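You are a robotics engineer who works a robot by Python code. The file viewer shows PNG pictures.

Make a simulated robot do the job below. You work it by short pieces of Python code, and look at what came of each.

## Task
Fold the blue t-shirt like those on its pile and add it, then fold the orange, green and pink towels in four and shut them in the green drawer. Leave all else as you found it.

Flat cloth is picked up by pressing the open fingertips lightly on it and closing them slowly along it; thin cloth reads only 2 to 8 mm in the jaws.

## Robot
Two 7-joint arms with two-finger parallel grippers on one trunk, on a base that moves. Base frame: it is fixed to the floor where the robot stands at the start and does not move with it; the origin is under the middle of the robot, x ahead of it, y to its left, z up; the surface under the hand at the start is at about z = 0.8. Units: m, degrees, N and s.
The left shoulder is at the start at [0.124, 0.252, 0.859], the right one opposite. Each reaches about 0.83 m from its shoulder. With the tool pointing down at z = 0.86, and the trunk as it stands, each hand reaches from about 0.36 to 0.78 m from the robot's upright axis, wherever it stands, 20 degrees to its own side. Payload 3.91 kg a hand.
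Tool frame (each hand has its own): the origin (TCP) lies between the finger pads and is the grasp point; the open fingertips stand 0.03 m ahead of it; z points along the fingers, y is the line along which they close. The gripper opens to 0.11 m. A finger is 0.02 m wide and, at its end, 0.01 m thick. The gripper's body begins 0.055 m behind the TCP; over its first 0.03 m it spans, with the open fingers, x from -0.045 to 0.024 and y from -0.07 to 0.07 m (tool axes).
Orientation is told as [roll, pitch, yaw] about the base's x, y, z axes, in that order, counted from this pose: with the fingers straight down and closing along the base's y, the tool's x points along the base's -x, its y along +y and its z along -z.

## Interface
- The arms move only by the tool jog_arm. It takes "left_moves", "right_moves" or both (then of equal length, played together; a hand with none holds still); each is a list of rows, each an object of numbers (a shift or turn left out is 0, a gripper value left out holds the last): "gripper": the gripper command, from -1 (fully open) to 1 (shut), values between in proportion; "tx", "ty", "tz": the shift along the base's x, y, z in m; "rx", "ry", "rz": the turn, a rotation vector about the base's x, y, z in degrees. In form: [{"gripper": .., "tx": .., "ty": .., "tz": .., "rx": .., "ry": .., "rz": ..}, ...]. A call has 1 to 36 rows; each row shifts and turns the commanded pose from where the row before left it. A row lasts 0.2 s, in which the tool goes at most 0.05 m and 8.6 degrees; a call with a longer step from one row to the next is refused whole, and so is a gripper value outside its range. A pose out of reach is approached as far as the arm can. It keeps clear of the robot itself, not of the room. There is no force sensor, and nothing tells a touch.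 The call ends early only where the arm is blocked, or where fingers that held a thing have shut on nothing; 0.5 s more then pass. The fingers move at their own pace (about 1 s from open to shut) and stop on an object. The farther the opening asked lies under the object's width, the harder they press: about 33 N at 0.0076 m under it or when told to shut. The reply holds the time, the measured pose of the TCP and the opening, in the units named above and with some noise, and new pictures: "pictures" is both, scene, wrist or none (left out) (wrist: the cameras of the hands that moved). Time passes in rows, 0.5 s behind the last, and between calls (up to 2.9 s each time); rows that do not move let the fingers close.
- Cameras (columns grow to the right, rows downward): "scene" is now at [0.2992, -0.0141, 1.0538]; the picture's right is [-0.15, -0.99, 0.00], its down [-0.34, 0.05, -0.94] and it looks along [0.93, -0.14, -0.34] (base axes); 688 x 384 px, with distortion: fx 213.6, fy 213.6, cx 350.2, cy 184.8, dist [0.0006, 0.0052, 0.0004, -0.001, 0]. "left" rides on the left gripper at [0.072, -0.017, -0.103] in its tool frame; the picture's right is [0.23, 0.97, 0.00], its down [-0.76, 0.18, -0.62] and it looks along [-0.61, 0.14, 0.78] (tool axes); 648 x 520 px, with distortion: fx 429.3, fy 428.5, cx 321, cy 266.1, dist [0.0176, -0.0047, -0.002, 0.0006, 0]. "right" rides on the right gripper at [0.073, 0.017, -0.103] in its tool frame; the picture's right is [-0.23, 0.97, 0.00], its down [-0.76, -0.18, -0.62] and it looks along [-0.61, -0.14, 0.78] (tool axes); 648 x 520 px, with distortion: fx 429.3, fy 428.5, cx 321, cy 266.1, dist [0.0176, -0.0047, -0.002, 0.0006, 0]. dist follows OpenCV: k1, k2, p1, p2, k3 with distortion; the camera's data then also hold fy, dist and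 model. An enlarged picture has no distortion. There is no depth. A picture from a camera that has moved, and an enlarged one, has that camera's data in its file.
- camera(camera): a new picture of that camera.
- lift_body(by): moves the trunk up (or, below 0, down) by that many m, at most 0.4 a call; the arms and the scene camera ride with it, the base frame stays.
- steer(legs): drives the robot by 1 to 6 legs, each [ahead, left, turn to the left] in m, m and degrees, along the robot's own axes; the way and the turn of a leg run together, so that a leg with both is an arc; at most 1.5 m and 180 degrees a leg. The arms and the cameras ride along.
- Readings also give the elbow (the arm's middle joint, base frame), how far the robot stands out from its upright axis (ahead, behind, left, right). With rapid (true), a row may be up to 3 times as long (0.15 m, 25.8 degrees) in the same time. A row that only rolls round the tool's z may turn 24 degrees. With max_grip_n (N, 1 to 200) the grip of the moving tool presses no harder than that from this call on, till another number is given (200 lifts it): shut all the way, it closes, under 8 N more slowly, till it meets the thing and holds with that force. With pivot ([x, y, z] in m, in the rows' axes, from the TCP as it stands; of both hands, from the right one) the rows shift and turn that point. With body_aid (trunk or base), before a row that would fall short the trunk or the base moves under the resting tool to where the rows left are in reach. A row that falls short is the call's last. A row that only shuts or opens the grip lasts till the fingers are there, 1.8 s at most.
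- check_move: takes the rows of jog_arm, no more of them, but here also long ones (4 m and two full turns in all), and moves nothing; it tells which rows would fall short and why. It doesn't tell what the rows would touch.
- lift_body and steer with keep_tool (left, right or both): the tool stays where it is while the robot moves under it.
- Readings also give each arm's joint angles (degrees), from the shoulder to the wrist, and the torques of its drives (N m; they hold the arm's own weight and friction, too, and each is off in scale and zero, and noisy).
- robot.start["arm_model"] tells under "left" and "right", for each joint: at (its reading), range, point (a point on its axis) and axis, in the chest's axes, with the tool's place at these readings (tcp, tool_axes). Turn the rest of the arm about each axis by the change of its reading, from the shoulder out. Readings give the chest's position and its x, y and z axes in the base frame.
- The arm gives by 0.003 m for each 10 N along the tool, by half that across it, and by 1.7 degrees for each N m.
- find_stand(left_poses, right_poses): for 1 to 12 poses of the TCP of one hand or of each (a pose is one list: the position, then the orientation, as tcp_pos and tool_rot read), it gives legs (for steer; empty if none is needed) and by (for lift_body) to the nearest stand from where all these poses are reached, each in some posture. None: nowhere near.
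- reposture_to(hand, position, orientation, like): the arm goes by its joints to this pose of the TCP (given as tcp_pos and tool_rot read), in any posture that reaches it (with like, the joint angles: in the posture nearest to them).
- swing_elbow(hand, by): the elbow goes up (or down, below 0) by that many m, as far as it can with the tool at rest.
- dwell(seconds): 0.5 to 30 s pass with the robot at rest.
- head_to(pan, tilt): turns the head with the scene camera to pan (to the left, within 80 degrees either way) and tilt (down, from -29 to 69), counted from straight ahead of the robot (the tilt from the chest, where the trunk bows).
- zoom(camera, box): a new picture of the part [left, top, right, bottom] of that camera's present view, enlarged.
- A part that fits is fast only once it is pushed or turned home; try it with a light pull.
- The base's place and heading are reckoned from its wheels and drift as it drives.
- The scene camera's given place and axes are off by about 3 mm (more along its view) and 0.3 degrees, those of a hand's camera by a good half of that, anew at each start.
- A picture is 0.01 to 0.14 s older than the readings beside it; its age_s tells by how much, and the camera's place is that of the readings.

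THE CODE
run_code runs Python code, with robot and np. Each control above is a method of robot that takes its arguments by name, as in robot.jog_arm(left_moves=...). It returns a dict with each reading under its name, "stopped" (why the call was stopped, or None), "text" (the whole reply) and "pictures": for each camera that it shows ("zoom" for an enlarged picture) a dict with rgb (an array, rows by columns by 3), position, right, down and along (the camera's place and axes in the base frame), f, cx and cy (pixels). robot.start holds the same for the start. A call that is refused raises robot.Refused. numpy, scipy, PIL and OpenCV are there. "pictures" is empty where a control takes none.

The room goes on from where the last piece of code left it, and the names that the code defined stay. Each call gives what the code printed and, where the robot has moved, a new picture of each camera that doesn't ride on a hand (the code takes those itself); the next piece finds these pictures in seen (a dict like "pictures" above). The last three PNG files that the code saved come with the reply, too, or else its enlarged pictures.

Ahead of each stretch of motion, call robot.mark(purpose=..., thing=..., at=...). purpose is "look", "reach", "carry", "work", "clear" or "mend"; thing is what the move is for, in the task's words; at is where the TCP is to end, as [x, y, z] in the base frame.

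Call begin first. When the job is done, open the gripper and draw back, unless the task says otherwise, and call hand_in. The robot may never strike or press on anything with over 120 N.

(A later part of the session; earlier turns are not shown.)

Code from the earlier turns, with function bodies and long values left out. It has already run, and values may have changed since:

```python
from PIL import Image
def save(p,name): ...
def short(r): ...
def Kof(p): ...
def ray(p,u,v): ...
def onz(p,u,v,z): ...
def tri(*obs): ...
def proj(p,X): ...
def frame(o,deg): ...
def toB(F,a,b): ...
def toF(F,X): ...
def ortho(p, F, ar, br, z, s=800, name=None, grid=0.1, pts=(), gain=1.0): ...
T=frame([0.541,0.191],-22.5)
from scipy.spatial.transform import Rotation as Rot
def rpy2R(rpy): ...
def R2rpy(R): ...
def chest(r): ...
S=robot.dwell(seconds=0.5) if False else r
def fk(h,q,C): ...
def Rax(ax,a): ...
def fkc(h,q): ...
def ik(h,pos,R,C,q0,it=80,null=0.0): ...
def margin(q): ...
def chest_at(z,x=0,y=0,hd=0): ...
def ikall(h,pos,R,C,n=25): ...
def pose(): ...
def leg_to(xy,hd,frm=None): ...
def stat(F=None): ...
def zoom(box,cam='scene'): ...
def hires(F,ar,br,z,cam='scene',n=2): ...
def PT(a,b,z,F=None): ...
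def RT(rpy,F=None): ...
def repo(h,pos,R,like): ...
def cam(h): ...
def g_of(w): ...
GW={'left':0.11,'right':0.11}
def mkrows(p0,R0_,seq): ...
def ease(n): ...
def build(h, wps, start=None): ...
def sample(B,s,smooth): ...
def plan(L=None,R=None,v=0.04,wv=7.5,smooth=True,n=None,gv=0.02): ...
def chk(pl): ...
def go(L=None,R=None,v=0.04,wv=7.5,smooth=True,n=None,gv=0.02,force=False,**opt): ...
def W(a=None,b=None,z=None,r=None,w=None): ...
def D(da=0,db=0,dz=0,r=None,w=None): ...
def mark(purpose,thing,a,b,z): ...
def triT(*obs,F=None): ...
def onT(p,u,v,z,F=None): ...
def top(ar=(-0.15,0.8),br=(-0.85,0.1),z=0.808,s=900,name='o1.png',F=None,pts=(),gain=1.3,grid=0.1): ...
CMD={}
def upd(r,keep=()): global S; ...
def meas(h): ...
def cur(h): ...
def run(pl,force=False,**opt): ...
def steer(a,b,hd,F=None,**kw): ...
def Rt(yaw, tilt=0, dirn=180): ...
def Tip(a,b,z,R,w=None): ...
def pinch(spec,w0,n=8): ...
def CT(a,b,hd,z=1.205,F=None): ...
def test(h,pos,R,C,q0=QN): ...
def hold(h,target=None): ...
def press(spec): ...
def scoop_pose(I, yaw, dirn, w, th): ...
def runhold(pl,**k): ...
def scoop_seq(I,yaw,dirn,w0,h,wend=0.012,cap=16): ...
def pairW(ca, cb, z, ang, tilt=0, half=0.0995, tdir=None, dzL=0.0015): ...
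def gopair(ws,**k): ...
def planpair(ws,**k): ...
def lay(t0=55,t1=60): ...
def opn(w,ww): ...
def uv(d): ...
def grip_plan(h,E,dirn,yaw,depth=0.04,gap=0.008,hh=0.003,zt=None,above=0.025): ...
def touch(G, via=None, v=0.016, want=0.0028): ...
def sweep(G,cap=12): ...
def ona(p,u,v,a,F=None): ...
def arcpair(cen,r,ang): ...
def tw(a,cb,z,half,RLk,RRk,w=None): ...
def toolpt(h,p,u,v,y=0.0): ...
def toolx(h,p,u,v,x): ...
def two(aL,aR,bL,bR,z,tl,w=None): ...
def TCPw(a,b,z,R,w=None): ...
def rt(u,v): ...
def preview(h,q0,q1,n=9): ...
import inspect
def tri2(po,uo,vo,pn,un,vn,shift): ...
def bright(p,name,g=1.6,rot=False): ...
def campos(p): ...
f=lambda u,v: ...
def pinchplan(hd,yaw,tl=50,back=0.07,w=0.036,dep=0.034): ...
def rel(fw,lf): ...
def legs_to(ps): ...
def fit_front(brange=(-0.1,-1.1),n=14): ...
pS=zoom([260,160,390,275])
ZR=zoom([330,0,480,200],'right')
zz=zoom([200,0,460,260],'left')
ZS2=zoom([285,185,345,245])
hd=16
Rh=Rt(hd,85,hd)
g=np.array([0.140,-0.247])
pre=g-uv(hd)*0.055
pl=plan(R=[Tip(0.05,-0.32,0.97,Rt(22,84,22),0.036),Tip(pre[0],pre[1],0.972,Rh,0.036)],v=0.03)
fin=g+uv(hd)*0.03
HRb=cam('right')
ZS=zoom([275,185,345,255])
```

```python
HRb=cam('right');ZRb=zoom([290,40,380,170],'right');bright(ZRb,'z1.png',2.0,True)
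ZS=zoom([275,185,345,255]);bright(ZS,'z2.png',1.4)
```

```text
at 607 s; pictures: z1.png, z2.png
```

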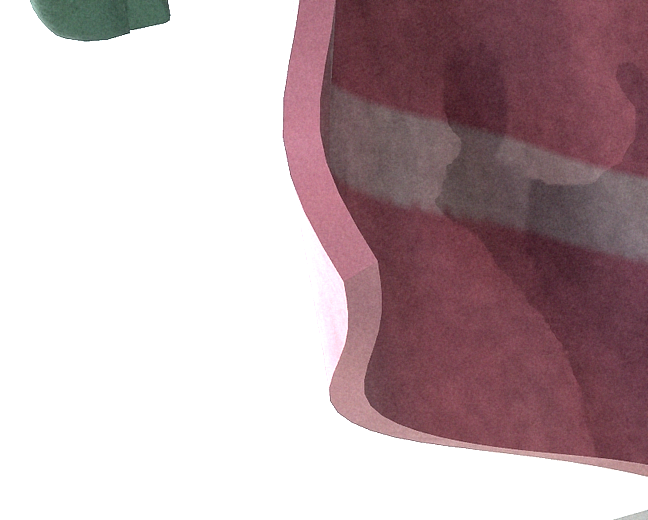

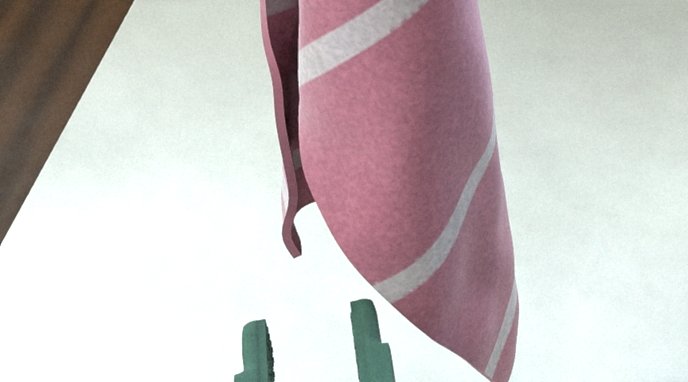

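```python
print('C1 scene+hand',triT((ZS,297,256),(ZRb,*f(360,272))))
print('C1 hand+hand',triT((ZR,*f(195,397)),(ZRb,*f(360,272))))
print('stripe hand+hand',triT((ZR,*f(203,257)),(ZRb,*f(305,125))))
P,Rr,w=meas('right') if len(meas('right'))==3 else (*meas('right'),S['right_grip_width'])
for sy in (1,-1):
    X=P+0.03*Rr[:,2]+sy*(w/2)*Rr[:,1]-0.008*Rr[:,0];print(sy,toF(T,X),X[2].round(3),proj(ZS,X[None]))
```

```text
C1 scene+hand ([0.1518, -0.2458, 0.9565], [0.0067, 0.0067])
C1 hand+hand ([0.1354, -0.2427, 0.9542], [0.0004, 0.0004])
stripe hand+hand ([0.1522, -0.2353, 0.9836], [0.0073, 0.0073])
1 [ 0.083 -0.244] 0.98 [[238.833 339.349]]
-1 [ 0.093 -0.279] 0.98 [[321.705 322.109]]
at 607 s; pictures: none, as the robot has not moved
```

```python
c,e=triT((ZS,269,276),(ZRb,*f(360,272)));print(c,e)
g=(np.array(c[:2])+np.array([0.1354,-0.2427]))/2;fin=g+uv(22)*0.03;zc_=(c[2]+0.9542)/2+0.017;print(fin,zc_)
Rh=Rt(18,86,18)
go(R=[Tip(fin[0],fin[1]+0.001,zc_,Rh)],v=0.02);stat()
HRc=cam('right');bright(HRc,'r.png',1.6,True)
ZS=zoom([275,185,345,255]);bright(ZS,'z2.png',1.4)
```

```text
[0.1412, -0.2412, 0.9551] [0.0002, 0.0002]
[ 0.166 -0.231] 0.97165
right rows 6 err mm [-0.2 -0.9 -0.2] tq [20.61, -2.57, 9.05, 3.7]
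t 608.9 base [-0.416 -0.396] 1.0 chest z 1.2031 out [0.6, 0.28, 0.36, 0.31] stopped None
  left [0.1426, -0.2996, 1.4303] [  3.8 -34.   -6.6] w 0.0052 q [149, 11, -79, 58, 88, -102, 41] elb z 1.4079
  right [0.1375, -0.2399, 0.9735] [  0.9 -85.7  17.1] w 0.0357 q [86, -2, -99, 84, -23, -72, 100] elb z 1.0539
at 609 s; pictures: scene, r.png, z2.png
```

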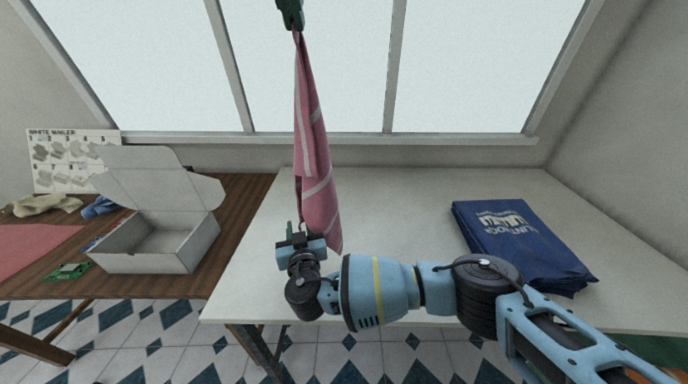

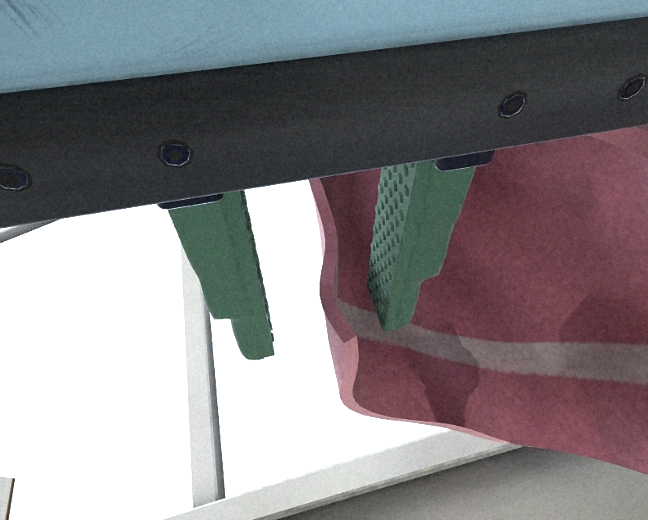

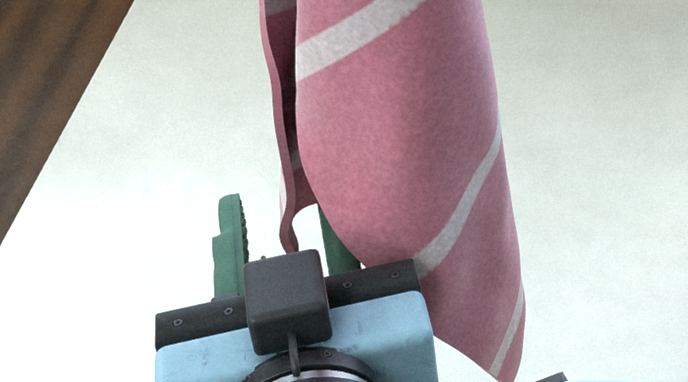

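```python
c,e=triT((ZS,292-28,250+20),(HRc,*f(351,339)));print(c,e)
m=meas('right');X=PT(*c);print('tool coords',(m[1].T@(X-m[0])).round(4))
```

```text
[0.1445, -0.2391, 0.9556] [0.0012, 0.0012]
tool coords [ 0.017 -0.001  0.008]
at 609 s; pictures: none, as the robot has not moved
```

```python
f2=fin+uv(18)*0.007
go(R=[Tip(f2[0],f2[1]+0.001,zc_,Rh,0.022),Tip(f2[0],f2[1]+0.001,zc_,Rh,0.0)],gv=0.012,smooth=False);stat()
HRc=cam('right');bright(HRc,'r.png',1.6,True)
ZS=zoom([275,185,345,255]);bright(ZS,'z2.png',1.4)
```

```text
right rows 5 err mm [-0.3  0.5 -0.1] tq [21.12, -2.84, 9.05, 4.0]
t 612.1 base [-0.416 -0.396] 1.0 chest z 1.2031 out [0.6, 0.28, 0.36, 0.31] stopped None
  left [0.1426, -0.2994, 1.4304] [  3.8 -34.   -6.6] w 0.0052 q [149, 11, -79, 58, 88, -102, 41] elb z 1.4079
  right [0.144, -0.2363, 0.9736] [ -1.8 -86.2  19.8] w 0.0031 q [86, -3, -99, 82, -23, -71, 100] elb z 1.0541
at 612 s; pictures: scene, r.png, z2.png
```

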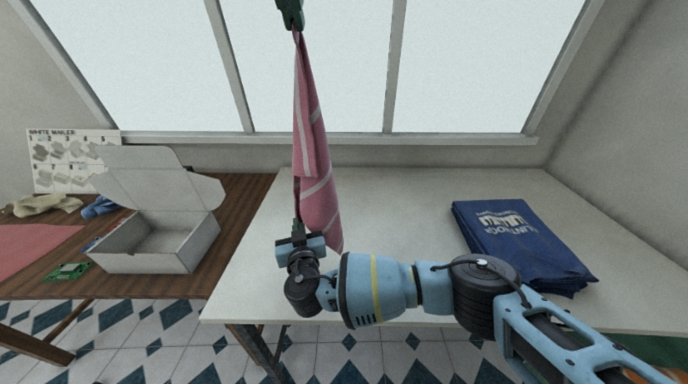

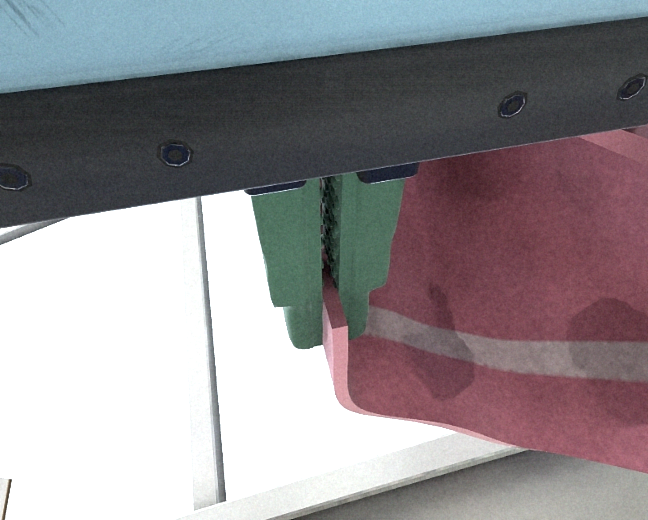

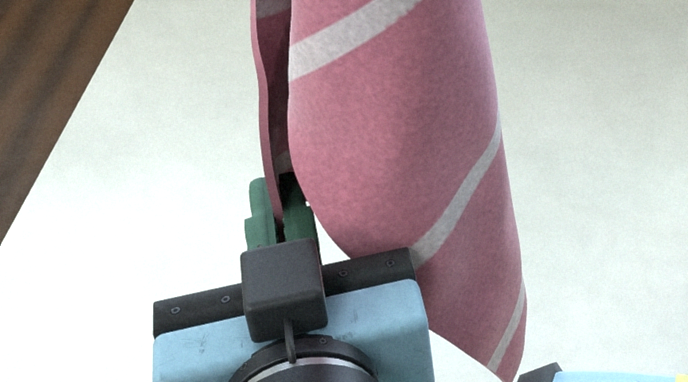

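```python
R0=meas('right')[1];R1=Rt(90,20,10)
from scipy.spatial.transform import Slerp
sl=Slerp([0,1],Rot.from_matrix([R0,R1]));Rs=lambda s:sl(s).as_matrix()
ws=[(Tip(0.175,-0.255,1.39,Rt(-25,33,0)),Tip(0.115,-0.30,1.01,Rs(0.15))),
    (Tip(0.15,-0.205,1.34,Rt(-50,30,0)),Tip(0.09,-0.46,1.075,Rs(0.45))),
    (Tip(0.10,-0.175,1.255,Rt(-75,25,0)),Tip(0.075,-0.555,1.15,Rs(0.78))),
    (Tip(0.06,-0.165,1.19,Rt(-90,20,0)),Tip(0.06,-0.595,1.187,R1))]
pl=planpair(ws,v=0.03,wv=7);print(len(pl['left'][1]),chk(pl))
d=[np.linalg.norm((a[0]+0.03*a[1][:,2])-(b[0]+0.03*b[1][:,2])) for a,b in zip(pl['left'][1],pl['right'][1])];print(np.round(d,3))
```

```text
26 every row is in reach
[0.444 0.438 0.431 0.425 0.419 0.414 0.409 0.404 0.4   0.396 0.392 0.389 0.382 0.371 0.365 0.364 0.366 0.37  0.373 0.375 0.379 0.385 0.394 0.41  0.426 0.43 ]
at 612 s; pictures: scene
```

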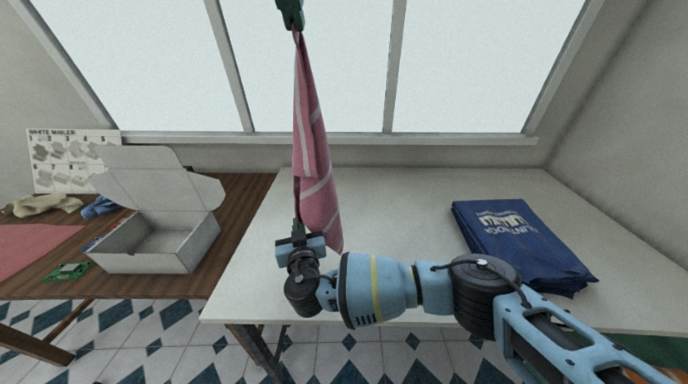

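```python
mark('work','pink towel',0.06,-0.595,1.215)
run(pl);stat()
p=cam('scene');save(p,'s.png')
bright(cam('left'),'l.png',1.3);bright(cam('right'),'r.png',1.3)
```

```text
STOPPED stopped in row 26 (left hand): the held thing left the tool; the commanded pose is now the measured one
left rows 26 err mm [ 0.3  0.1 -0.6] tq [15.24, -3.64, 6.39, -2.25]
right rows 26 err mm [0.6 0.  0.4] tq [18.76, -1.36, 9.13, -1.17]
t 618.2 base [-0.416 -0.396] 1.0 chest z 1.2035 out [0.51, 0.28, 0.57, 0.57] stopped stopped in row 26 (left hand): the held thing left the tool; the commanded pose is now the measured one
  left [0.0627, -0.1351, 1.1924] [ 19.9  -0.2 -89.6] w 0.0 q [130, 53, -84, 112, 93, -96, -31] elb z 1.2779
  right [0.0571, -0.6247, 1.1864] [-19.7  -3.3  90.1] w 0.0029 q [116, 52, -67, 115, 89, -102, -26] elb z 1.2341
   ['stopped in row 26 (left hand): the held thing left the tool; the commanded pose is now the measured one']
at 619 s; pictures: scene, s.png, l.png, r.png
```

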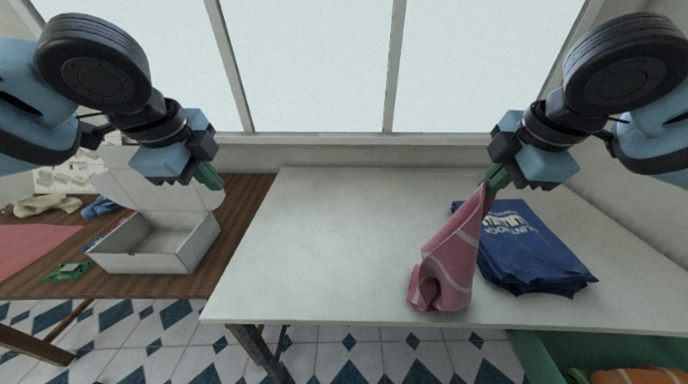

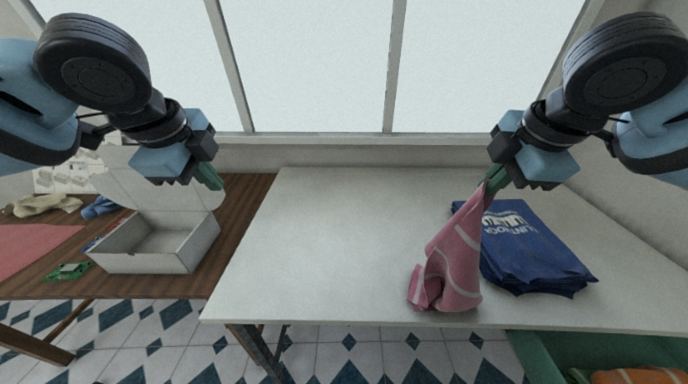

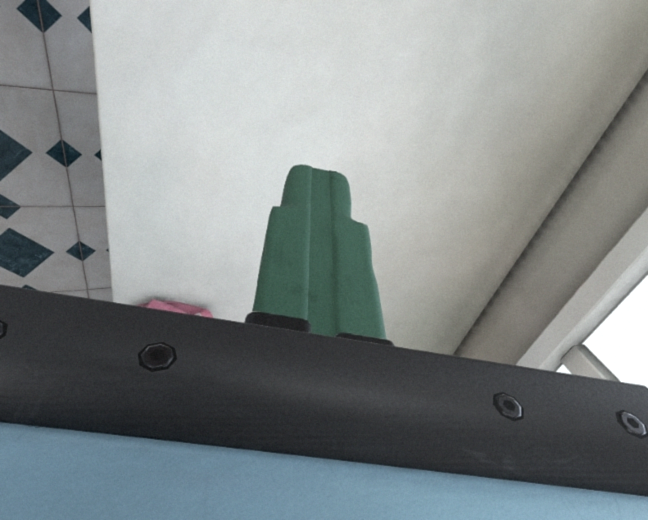

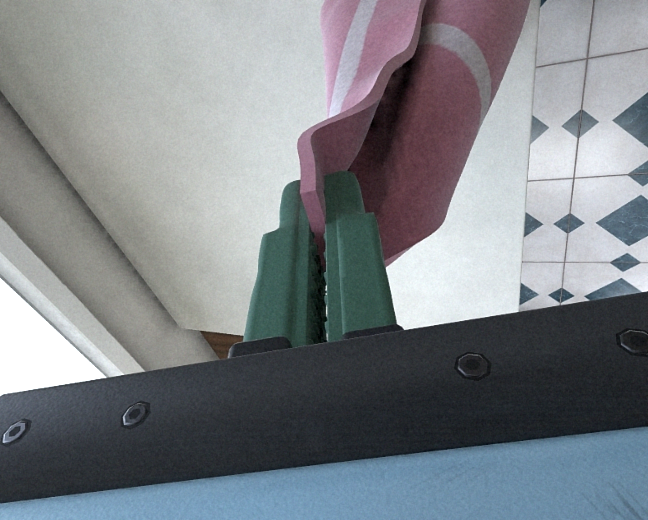

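```python
print(ws[-1][0]);print(ws[-1][1])
print(Tip(0.06,-0.165,1.19,Rt(-90,20,0)))
B=pl['left'][0];print(toF(T,B[0][-1]),B[0][-1],S['left_tcp_pos'],S['right_tcp_pos'],S['left_tool_rot'])
```

```text
{'p': (np.float64(0.06245775312588444), np.float64(-0.135252673483837), np.float64(1.193009321304379)), 'r': array([[ 0.343,  0.805, -0.484],
       [-0.083, -0.487, -0.87 ],
       [-0.936,  0.338, -0.1  ]])}
{'p': (np.float64(0.05649394088663721), np.float64(-0.6247768221643673), np.float64(1.185976080430284)), 'r': array([[ 0.299, -0.803,  0.516],
       [-0.143,  0.497,  0.856],
       [-0.943, -0.33 ,  0.034]])}
{'p': (np.float64(0.06245775312588444), np.float64(-0.135252673483837), np.float64(1.193009321304379)), 'r': array([[ 0.343,  0.805, -0.484],
       [-0.083, -0.487, -0.87 ],
       [-0.936,  0.338, -0.1  ]])}
[ 0.062 -0.135] [0.56  0.023 1.193] [0.5599, 0.0229, 1.1924] [0.3528, -0.4208, 1.1864] [19.9, -0.2, -114.0]
at 619 s; pictures: none, as the robot has not moved
```

```python
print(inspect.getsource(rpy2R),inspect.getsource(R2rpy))
R0=np.diag([-1.0,1.0,-1.0])
print(Tip(0.06,-0.165,1.19,Rt(-90,20,0))['p'],meas('right')[1].round(2))
# which globals do my helpers use?
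import types
used=set()
for k,v in list(globals().items()):
    if isinstance(v,types.FunctionType) and v.__name__!='<lambda>':
        def names(co):
            s=set(co.co_names)
            for c_ in co.co_consts:
                if isinstance(c_,types.CodeType): s|=names(c_)
            return s
        used|={n for n in names(v.__code__) if n in globals() and not isinstance(globals()[n],(types.FunctionType,types.ModuleType))}
print(sorted(used))
CMD.clear()
pS=zoom([385,170,525,330]);bright(pS,'z.png',1.2)
pS2=zoom([395,245,495,325]);bright(pS2,'z2.png',1.2)
```

```text
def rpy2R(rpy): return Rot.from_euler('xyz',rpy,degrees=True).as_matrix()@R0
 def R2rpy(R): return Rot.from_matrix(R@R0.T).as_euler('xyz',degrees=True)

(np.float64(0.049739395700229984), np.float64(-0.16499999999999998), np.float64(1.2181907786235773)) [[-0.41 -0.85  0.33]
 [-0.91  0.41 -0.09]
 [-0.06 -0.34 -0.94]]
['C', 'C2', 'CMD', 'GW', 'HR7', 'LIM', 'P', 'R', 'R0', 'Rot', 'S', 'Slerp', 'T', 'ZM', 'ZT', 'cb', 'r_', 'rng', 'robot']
at 622 s; pictures: z.png, z2.png
```

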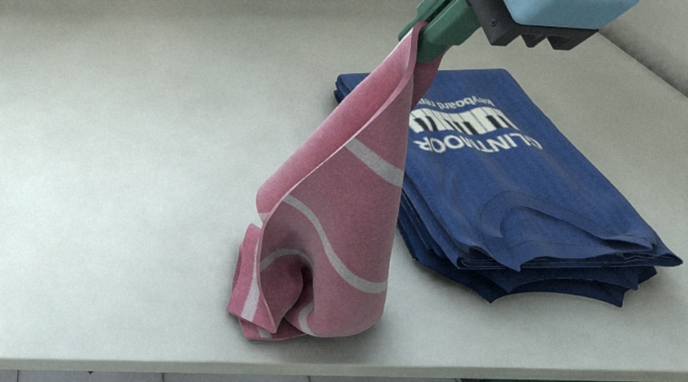

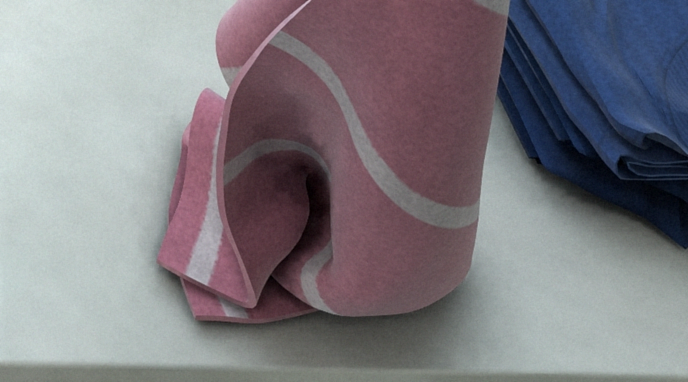

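```python
print([onT(pS2,158,260,z) for z in (0.82,0.85,0.88)],[onT(pS2,255,305,z) for z in (0.82,0.85,0.88)],onT(pS2,197,320,0.805))
GW['left']=0.0
mark('mend','pink towel',0.03,-0.46,0.87)
Lw=[Tip(0.04,-0.27,1.06,Rt(-115,32,-30),0.03),Tip(0.0,-0.385,0.925,Rt(-145,48,-55),0.04)]
pl=plan(L=Lw,v=0.04);print(len(pl['left'][1]),chk(pl))
print(chk(plan(L=Lw+[Tip(0.06,-0.49,0.85,Rt(-145,55,-55),0.04)])))
```

```text
[array([ 0.047, -0.534]), array([ 0.032, -0.527]), array([ 0.016, -0.519])] [array([ 0.024, -0.582]), array([ 0.01 , -0.572]), array([-0.004, -0.562])] [ 0.023 -0.553]
10 every row is in reach
every row is in reach
at 622 s; pictures: scene
```

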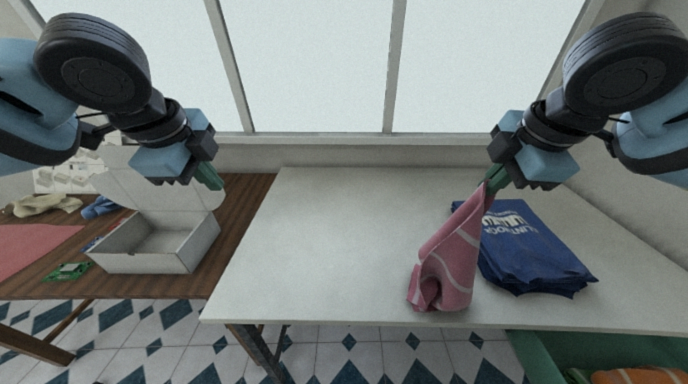

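```python
Lw=[Tip(0.035,-0.29,1.04,Rt(-117,33,-32),0.03),Tip(-0.012,-0.435,0.895,Rt(-148,50,-58),0.04)]
go(L=Lw,v=0.04);stat()
HLa=cam('left');bright(HLa,'l.png',1.3)
pS2=zoom([385,245,485,325]);bright(pS2,'z2.png',1.2)
```

```text
left rows 12 err mm [-0.1 -0.6 -0.1] tq [14.94, -0.33, 6.31, 3.72]
t 624.8 base [-0.416 -0.396] 1.0 chest z 1.2044 out [0.5, 0.28, 0.47, 0.57] stopped None
  left [-0.0242, -0.4161, 0.9142] [  50.1    0.1 -147.9] w 0.0408 q [90, 31, -101, 125, 23, -47, -34] elb z 1.0889
  right [0.057, -0.6248, 1.1863] [-19.7  -3.4  90.1] w 0.0029 q [116, 52, -67, 115, 89, -102, -26] elb z 1.2348
at 625 s; pictures: scene, l.png, z2.png
```

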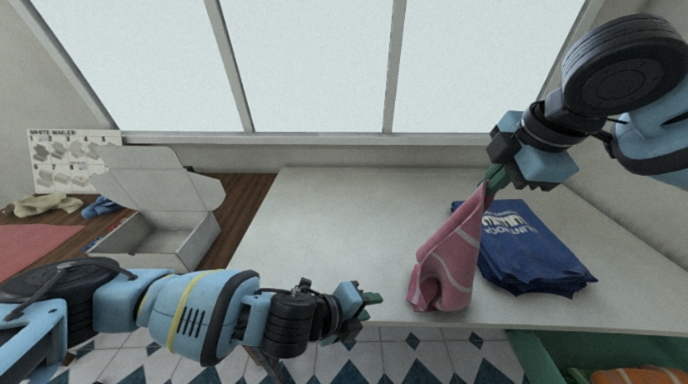

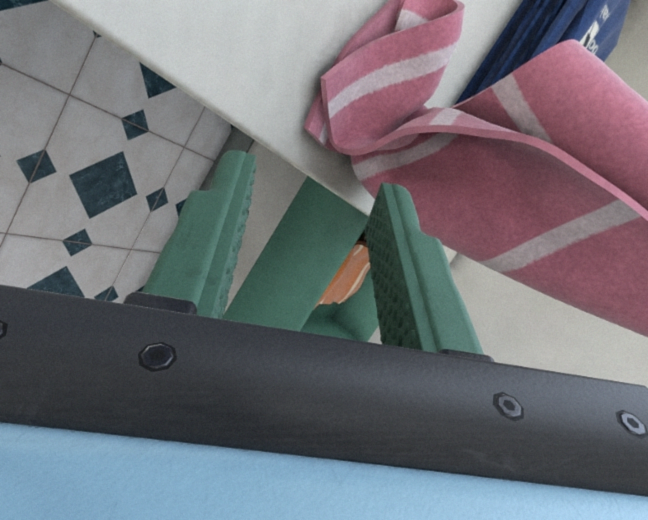

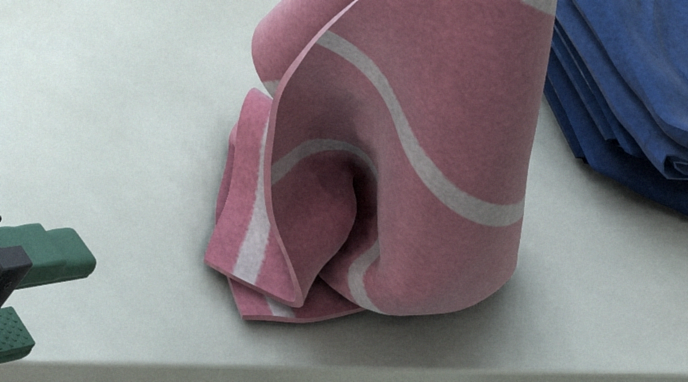

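```python
ZLa=zoom([290,0,490,190],'left');bright(ZLa,'z1.png',1.3)
m=meas('left');w=S['left_grip_width']
for sy in (1,-1):
    X=m[0]+0.03*m[1][:,2]+sy*(w/2+0.005)*m[1][:,1];print(sy,toF(T,X),X[2].round(3),proj(pS2,X[None]))
print('C2',triT((pS2,206,260),(HLa,321,78)))
print('bend',triT((pS2,300,305),(HLa,340,148)))
print('far',triT((pS2,255,90),(HLa,463,5)))
print('C3',triT((pS2,245,320),(HLa,322,145)),triT((pS2,245,320),(HLa,305,127)))
```

```text
1 [-0.003 -0.449] 0.914 [[ 72.342 261.615]]
-1 [-0.021 -0.422] 0.875 [[ 10.484 340.08 ]]
C2 ([0.0537, -0.5399, 0.796], [0.0047, 0.0047])
bend ([0.0253, -0.5832, 0.809], [0.0032, 0.0032])
far ([0.1438, -0.5835, 0.8321], [0.0022, 0.0022])
C3 ([0.0163, -0.5505, 0.814], [0.0018, 0.0018]) ([0.0235, -0.5555, 0.7932], [0.004, 0.004])
at 625 s; pictures: z1.png
```

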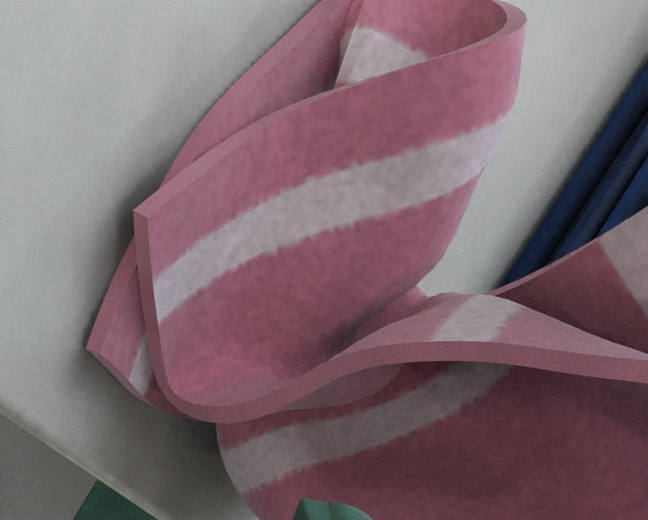

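```python
o_=(18,-10)
def t2(a,b): return triT((pS2,a[0]-o_[0],a[1]-o_[1]),(ZLa,*b))
print('C2',t2((206,260),(141,212)))
print('stripe at long edge',t2((243,280),(152,300)))
print('bend',t2((300,305),(200,412)))
print('C3',t2((245,320),(88,347)))
print('far',t2((255,90),(520,15)))
```

```text
C2 ([0.0479, -0.5274, 0.8043], [0.0008, 0.0008])
stripe at long edge ([0.0359, -0.5452, 0.8069], [0.001, 0.001])
bend ([0.02, -0.5704, 0.8186], [0.001, 0.001])
C3 ([0.0189, -0.544, 0.7988], [0.0008, 0.0008])
far ([0.1343, -0.5687, 0.838], [0.0006, 0.0006])
at 625 s; pictures: none, as the robot has not moved
```

```python
hd=-40
Rw=[Tip(0.095,-0.60,1.29,Rt(90,25,8)),Tip(0.15,-0.56,1.405,Rt(90,33,5))]
Lw=[Tip(-0.01,-0.41,0.93,Rt(-95,62,-50),0.038),Tip(0.015,-0.43,0.965,Rt(hd,85,hd),0.038)]
pl=plan(L=Lw,R=Rw,v=0.025,wv=7.5);print(len(pl['left'][1]),chk(pl))
C=chest(S);q=np.array(S['left_joint angles'])
for i,(P_,Rr,w) in enumerate(pl['left'][1]):
    q,er=ik('left',P_,Rr,C,q)
    if i%3==0: print(q.round(0),round(er,4))
```

```text
15 every row is in reach
[  88.   33. -100.  126.   22.  -47.  -31.] 0.0003
[ 77.  37. -90. 130.  16. -48. -14.] 0.0
[ 66.  38. -81. 132.  10. -51.   3.] 0.0
[ 53.  37. -71. 132.  -1. -45.  19.] 0.0
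[ 39.  30. -60. 129. -13. -39.  34.] 0.0
at 625 s; pictures: scene
```

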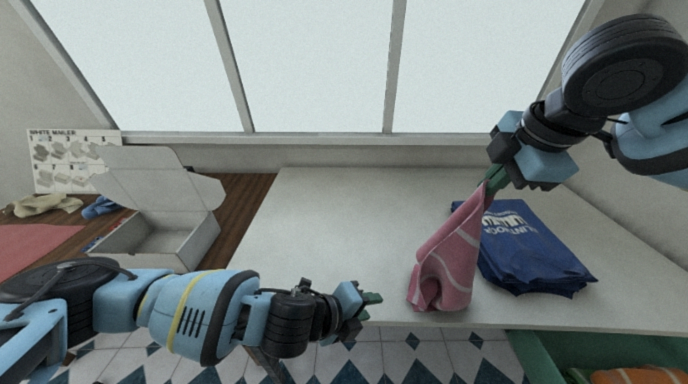

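```python
run(pl);upd(robot.dwell(seconds=2.5));stat()
```

```text
left rows 15 err mm [-0.2  0.6  0.3] tq [7.63, -1.82, 2.3, 7.45]
right rows 15 err mm [-0.8  0.1  0. ] tq [20.43, -0.74, 7.29, -1.17]
t 631.1 base [-0.416 -0.396] 1.0 chest z 1.2034 out [0.57, 0.28, 0.44, 0.45] stopped None
  left [-0.0083, -0.4103, 0.9677] [ -0.6 -85.2 -39.6] w 0.0378 q [32, 24, -55, 127, -18, -36, 40] elb z 0.893
  right [0.1331, -0.5613, 1.4297] [-33.   -2.6  90.9] w 0.0029 q [147, 25, -76, 69, 89, -105, -44] elb z 1.3919
at 631 s; pictures: scene
```

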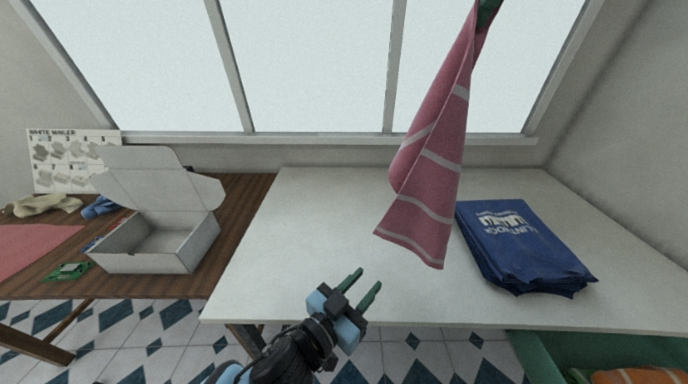

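```python
ZS=zoom([335,170,475,300]);bright(ZS,'z2.png',1.3)
HLa=cam('left');bright(HLa,'l.png',1.4,True)
m=meas('left');w=S['left_grip_width']
for sy in (1,-1):
    X=m[0]+0.03*m[1][:,2]+sy*(w/2+0.004)*m[1][:,1]-0.006*m[1][:,0];print(sy,toF(T,X),X[2].round(3),proj(ZS,X[None]))
```

```text
1 [ 0.03  -0.412] 0.971 [[217.593 296.372]]
-1 [ 0.    -0.447] 0.971 [[268.521 335.097]]
at 634 s; pictures: z2.png, l.png
```

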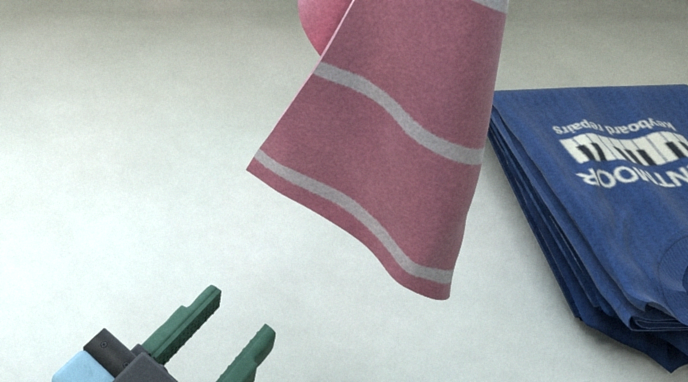

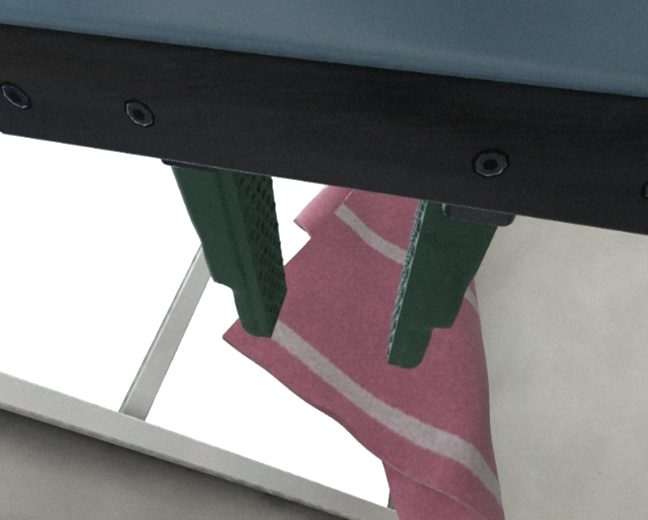

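```python
o_=(-3,-4)
def t2(a,b): return triT((ZS,a[0]-o_[0],a[1]-o_[1]),(HLa,*f(*b)))
print('C2',t2((246,168),(223,337)))
print('stripe2 at edge',t2((317,68),(340,209)))
# lower edge: intersect scene rays with the hand-camera curve
hc=np.array([(223,337),(260,362),(300,392),(340,418),(383,458),(440,492),(470,520)],float)
def oncurve(pa,uva,pb,curve,zs):
    best=None
    cs=np.vstack([np.linspace(curve[i],curve[i+1],20) for i in range(len(curve)-1)])
    for z in zs:
        X=onz(pa,*uva,z);X=np.r_[X[:2],z];u_=proj(pb,X[None])[0];d_=np.linalg.norm(cs-u_,axis=1).min()
        if best is None or d_<best[0]: best=(d_,np.r_[toF(T,X),z])
    return round(best[0],1),best[1].round(3)
hcu=np.array([f(*x) for x in hc])
for uva in ((270,187),(300,206),(340,228),(370,255),(400,287)): print(uva,oncurve(ZS,(uva[0]+3,uva[1]+4),HLa,hcu,np.arange(0.85,1.05,0.001)))
```

```text
C2 ([0.1392, -0.4414, 0.9881], [0.0009, 0.0009])
stripe2 at edge ([0.1206, -0.4848, 1.1125], [0.0006, 0.0006])
(270, 187) (np.float64(0.9), array([ 0.126, -0.463,  0.979]))
(300, 206) (np.float64(1.2), array([ 0.113, -0.487,  0.97 ]))
(340, 228) (np.float64(0.5), array([ 0.1  , -0.521,  0.958]))
(370, 255) (np.float64(1.5), array([ 0.083, -0.544,  0.945]))
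(400, 287) (np.float64(1.2), array([ 0.061, -0.565,  0.934]))
at 634 s; pictures: none, as the robot has not moved
```

```python
pl=plan(R=[Tip(0.19,-0.555,1.402,Rt(160,36,3))],v=0.02,wv=6);print(len(pl['right'][1]),chk(pl))
run(pl);upd(robot.dwell(seconds=2.5));stat()
```

```text
13 every row is in reach
right rows 13 err mm [0.6 0.1 0. ] tq [22.67, -1.26, 6.65, -1.43]
t 641.1 base [-0.416 -0.396] 1.0 chest z 1.2033 out [0.61, 0.28, 0.44, 0.42] stopped None
  left [-0.0083, -0.4103, 0.9677] [ -0.6 -85.2 -39.6] w 0.0378 q [32, 24, -55, 127, -18, -36, 40] elb z 0.8921
  right [0.1728, -0.5555, 1.4264] [-15.9  32.8 155.2] w 0.0029 q [147, 22, -79, 62, 86, -99, -118] elb z 1.3922
at 641 s; pictures: scene
```

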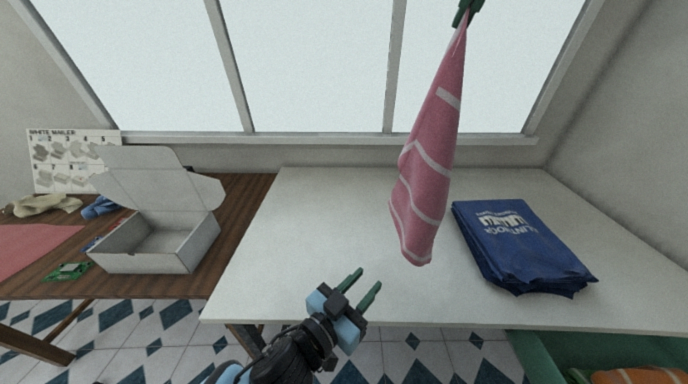

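```python
ZS=zoom([335,140,495,300]);bright(ZS,'z2.png',1.3)
HLa=cam('left');bright(HLa,'l.png',1.4,True)
zz=zoom([200,40,460,300],'right');bright(zz,'z3.png',1.1)
```

```text
at 643 s; pictures: z2.png, l.png, z3.png
```

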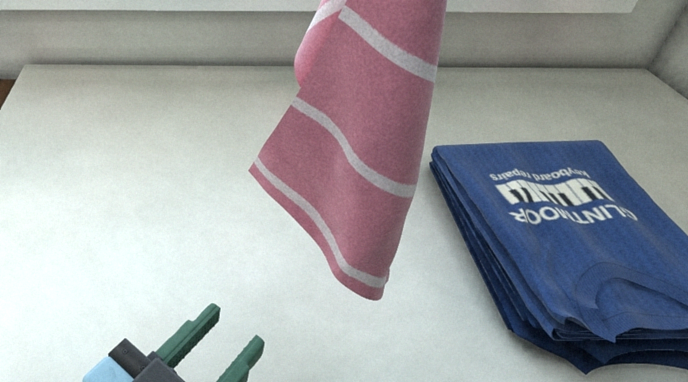

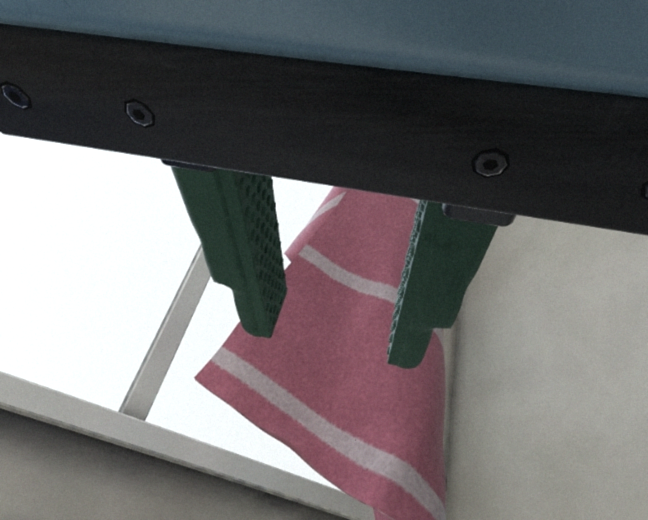

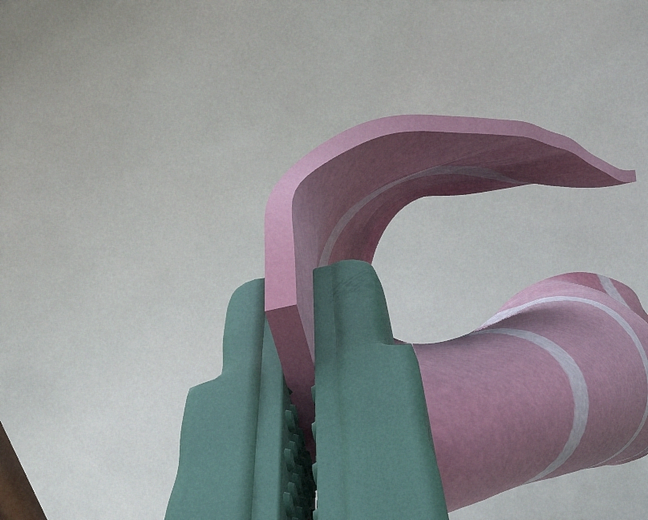

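```python
ims=[]
for i in range(6):
    upd(robot.dwell(seconds=0.5));z_=zoom([365,150,475,280]);ims.append(np.asarray(z_['rgb'])[:,170:520]);print(S['clock'])
Image.fromarray(np.vstack([np.hstack(ims[:3]),np.hstack(ims[3:])]).astype(np.uint8)).save('o.png')
```

```text
643.2
643.9
644.7
645.4
646.2
646.7
at 647 s; pictures: scene, o.png
```

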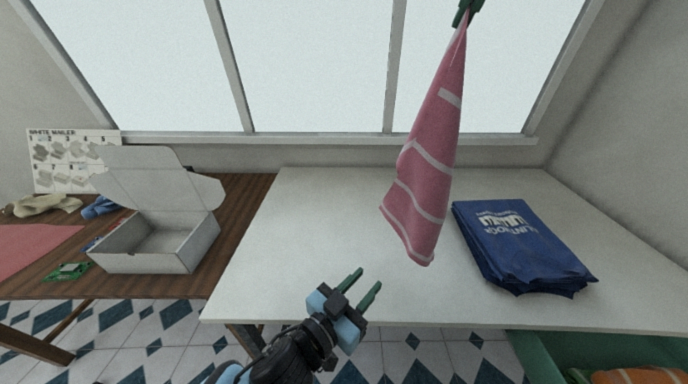

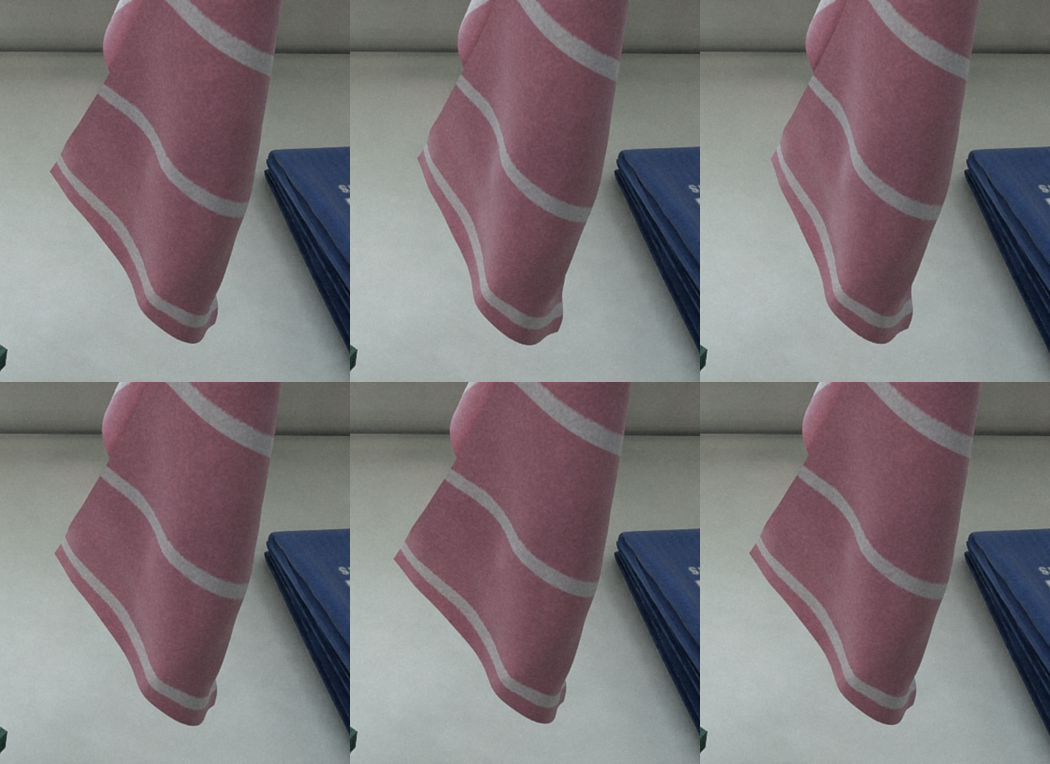

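```python
for tp,yw,tl,dr in (((0.17,-0.53,1.402),168,34,83),((0.15,-0.53,1.402),160,35,75),((0.15,-0.50,1.40),170,38,85)):
    pl=plan(R=[Tip((tp[0]+0.19)/2,(tp[1]-0.555)/2,1.402,Rt((160+yw)/2,35,dr/2)),Tip(*tp,Rt(yw,tl,dr))],v=0.02,wv=5);print(len(pl['right'][1]),chk(pl))
```

```text
11 every row is in reach
10 every row is in reach
11 every row is in reach
at 648 s; pictures: scene
```

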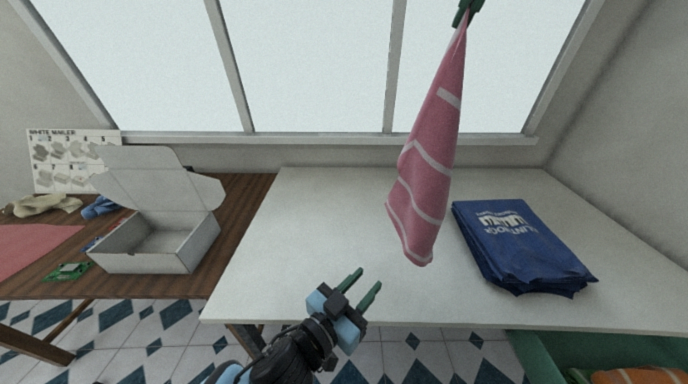

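```python
pl=plan(R=[Tip(0.185,-0.55,1.402,Rt(164,35,42)),Tip(0.18,-0.545,1.402,Rt(168,34,83))],n=20);print(chk(pl))
run(pl);upd(robot.dwell(seconds=2.0));stat()
```

```text
every row is in reach
right rows 20 err mm [-4.1 -1.3 -1.6] tq [23.84, -0.73, 2.36, 2.9]
t 654.4 base [-0.416 -0.396] 1.0 chest z 1.2035 out [0.66, 0.28, 0.44, 0.36] stopped None
  left [-0.0083, -0.4103, 0.9677] [ -0.5 -85.2 -39.7] w 0.0378 q [32, 24, -55, 127, -19, -36, 40] elb z 0.894
  right [0.1737, -0.5621, 1.4253] [-33.1   0.9 167. ] w 0.0029 q [146, 6, -71, 7, 107, -113, -146] elb z 1.401
at 654 s; pictures: scene
```

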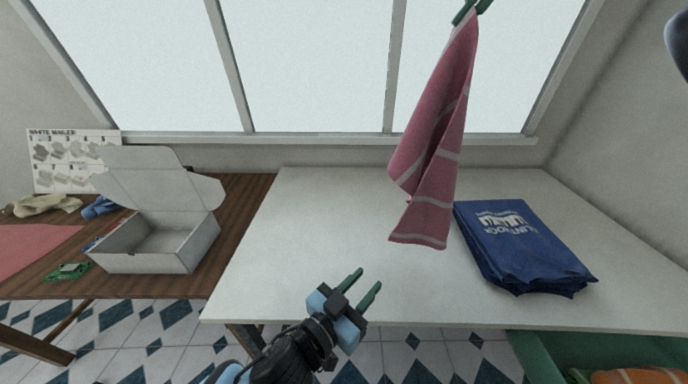

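```python
ZS=zoom([335,170,475,300]);bright(ZS,'z2.png',1.3)
HLa=cam('left');bright(HLa,'l.png',1.4,True)
```

```text
at 655 s; pictures: z2.png, l.png
```

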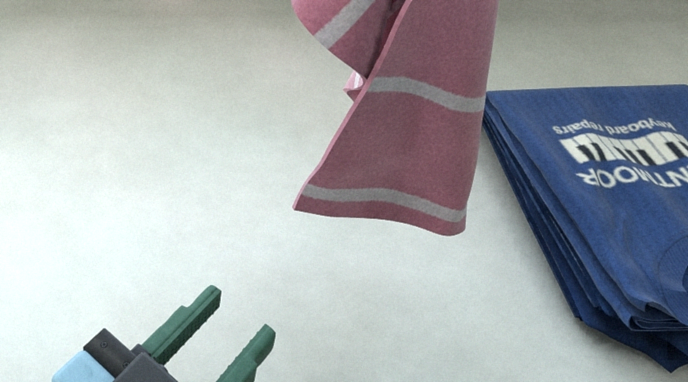

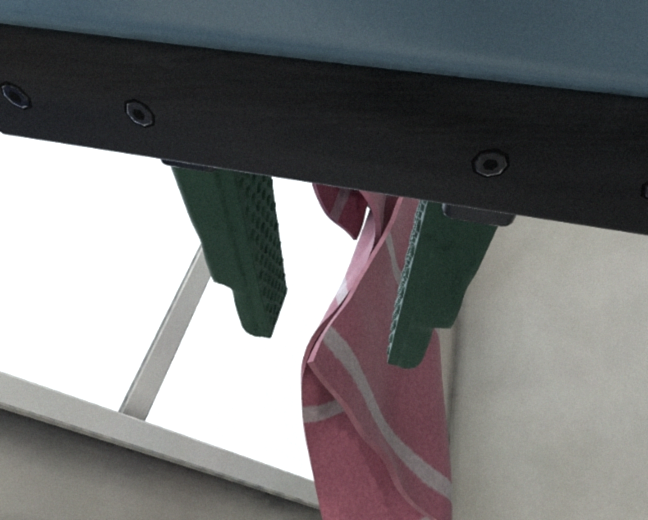

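```python
print('C2',t2((296,208),(310,363)))
hcu=np.array([f(*x) for x in [(310,363),(335,398),(358,430),(380,475),(400,505),(412,520)]],float)
for uva in ((320,212),(345,217),(380,219),(415,225)): print(uva,oncurve(ZS,(uva[0]+3,uva[1]+4),HLa,hcu,np.arange(0.88,1.05,0.001)))
print('stripe at edge',t2((307,190),(327,335)))
```

```text
C2 ([0.1004, -0.4809, 0.9827], [0.0002, 0.0002])
(320, 212) (np.float64(0.8), array([ 0.104, -0.502,  0.974]))
(345, 217) (np.float64(0.5), array([ 0.107, -0.525,  0.964]))
(380, 219) (np.float64(0.7), array([ 0.119, -0.561,  0.948]))
(415, 225) (np.float64(0.8), array([ 0.125, -0.597,  0.932]))
stripe at edge ([0.1011, -0.4878, 1.0035], [0.0, 0.0])
at 655 s; pictures: none, as the robot has not moved
```

```python
hd=-68;Rh=Rt(hd,86,hd)
pre=Tip(0.082,-0.432,0.99,Rh,0.04);finw=Tip(0.108,-0.510,0.992,Rh,0.04)
pl=plan(L=[pre,finw],v=0.025);print(chk(pl))
C=chest(S);q=np.array(S['left_joint angles'])
for i,(P_,Rr,w) in enumerate(pl['left'][1]):
    q,er=ik('left',P_,Rr,C,q);pts=fk('left',q,C)[2]
    print(q.round(0),round(er,4),np.r_[toF(T,pts[3]),pts[3][2]].round(2))
```

```text
every row is in reach
[ 36.  26. -56. 126. -14. -33.  41.] 0.0 [-0.27 -0.01  0.9 ]
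[ 44.  31. -58. 123.  -4. -27.  41.] 0.0001 [-0.24  0.01  0.93]
[ 54.  35. -63. 118.   6. -19.  40.] 0.0001 [-0.2   0.03  0.97]
[ 66.  38. -72. 112.  15.  -9.  40.] 0.0002 [-0.17  0.04  1.01]
[ 76.  37. -82. 107.  21.   0.  40.] 0.0001 [-0.14  0.04  1.04]
[ 77.  34. -82. 104.  21.  -1.  40.] 0.0 [-0.13  0.02  1.04]
[ 78.  30. -82. 101.  21.  -1.  40.] 0.0 [-0.12  0.    1.04]
[ 78.  26. -82.  98.  21.  -2.  40.] 0.0 [-0.11 -0.02  1.03]
[ 78.  24. -82.  96.  20.  -3.  40.] 0.0002 [-0.1  -0.03  1.03]
at 655 s; pictures: scene
```

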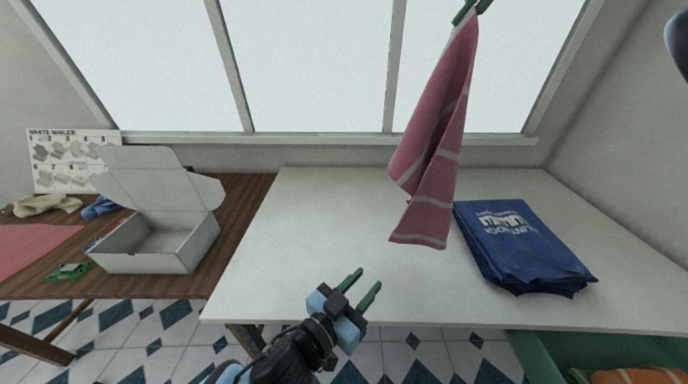

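```python
hd=-58;Rh=Rt(hd,85,hd)
go(L=[Tip(0.077,-0.443,0.99,Rh,0.04)],v=0.025);stat()
ZS=zoom([345,195,455,290]);bright(ZS,'z2.png',1.3)
HLb=cam('left');bright(HLb,'l.png',1.4,True)
m=meas('left');w=S['left_grip_width']
for sy in (1,-1):
    X=m[0]+0.03*m[1][:,2]+sy*(w/2+0.004)*m[1][:,1]-0.006*m[1][:,0];print(sy,toF(T,X),X[2].round(3),proj(ZS,X[None]))
```

```text
left rows 4 err mm [ 0.5 -0.  -0.6] tq [13.59, 0.47, 6.14, 5.68]
t 655.9 base [-0.416 -0.396] 1.0 chest z 1.2035 out [0.66, 0.28, 0.48, 0.36] stopped None
  left [0.0617, -0.4177, 0.992] [  0.  -84.9 -57.9] w 0.0408 q [62, 33, -67, 114, 12, -17, 39] elb z 0.984
  right [0.1739, -0.5622, 1.4252] [-33.1   0.9 166.9] w 0.0029 q [146, 5, -71, 6, 107, -113, -147] elb z 1.4019
1 [ 0.098 -0.431] 0.995 [[219.781 176.189]]
-1 [ 0.057 -0.456] 0.995 [[270.915 235.307]]
at 656 s; pictures: scene, z2.png, l.png
```

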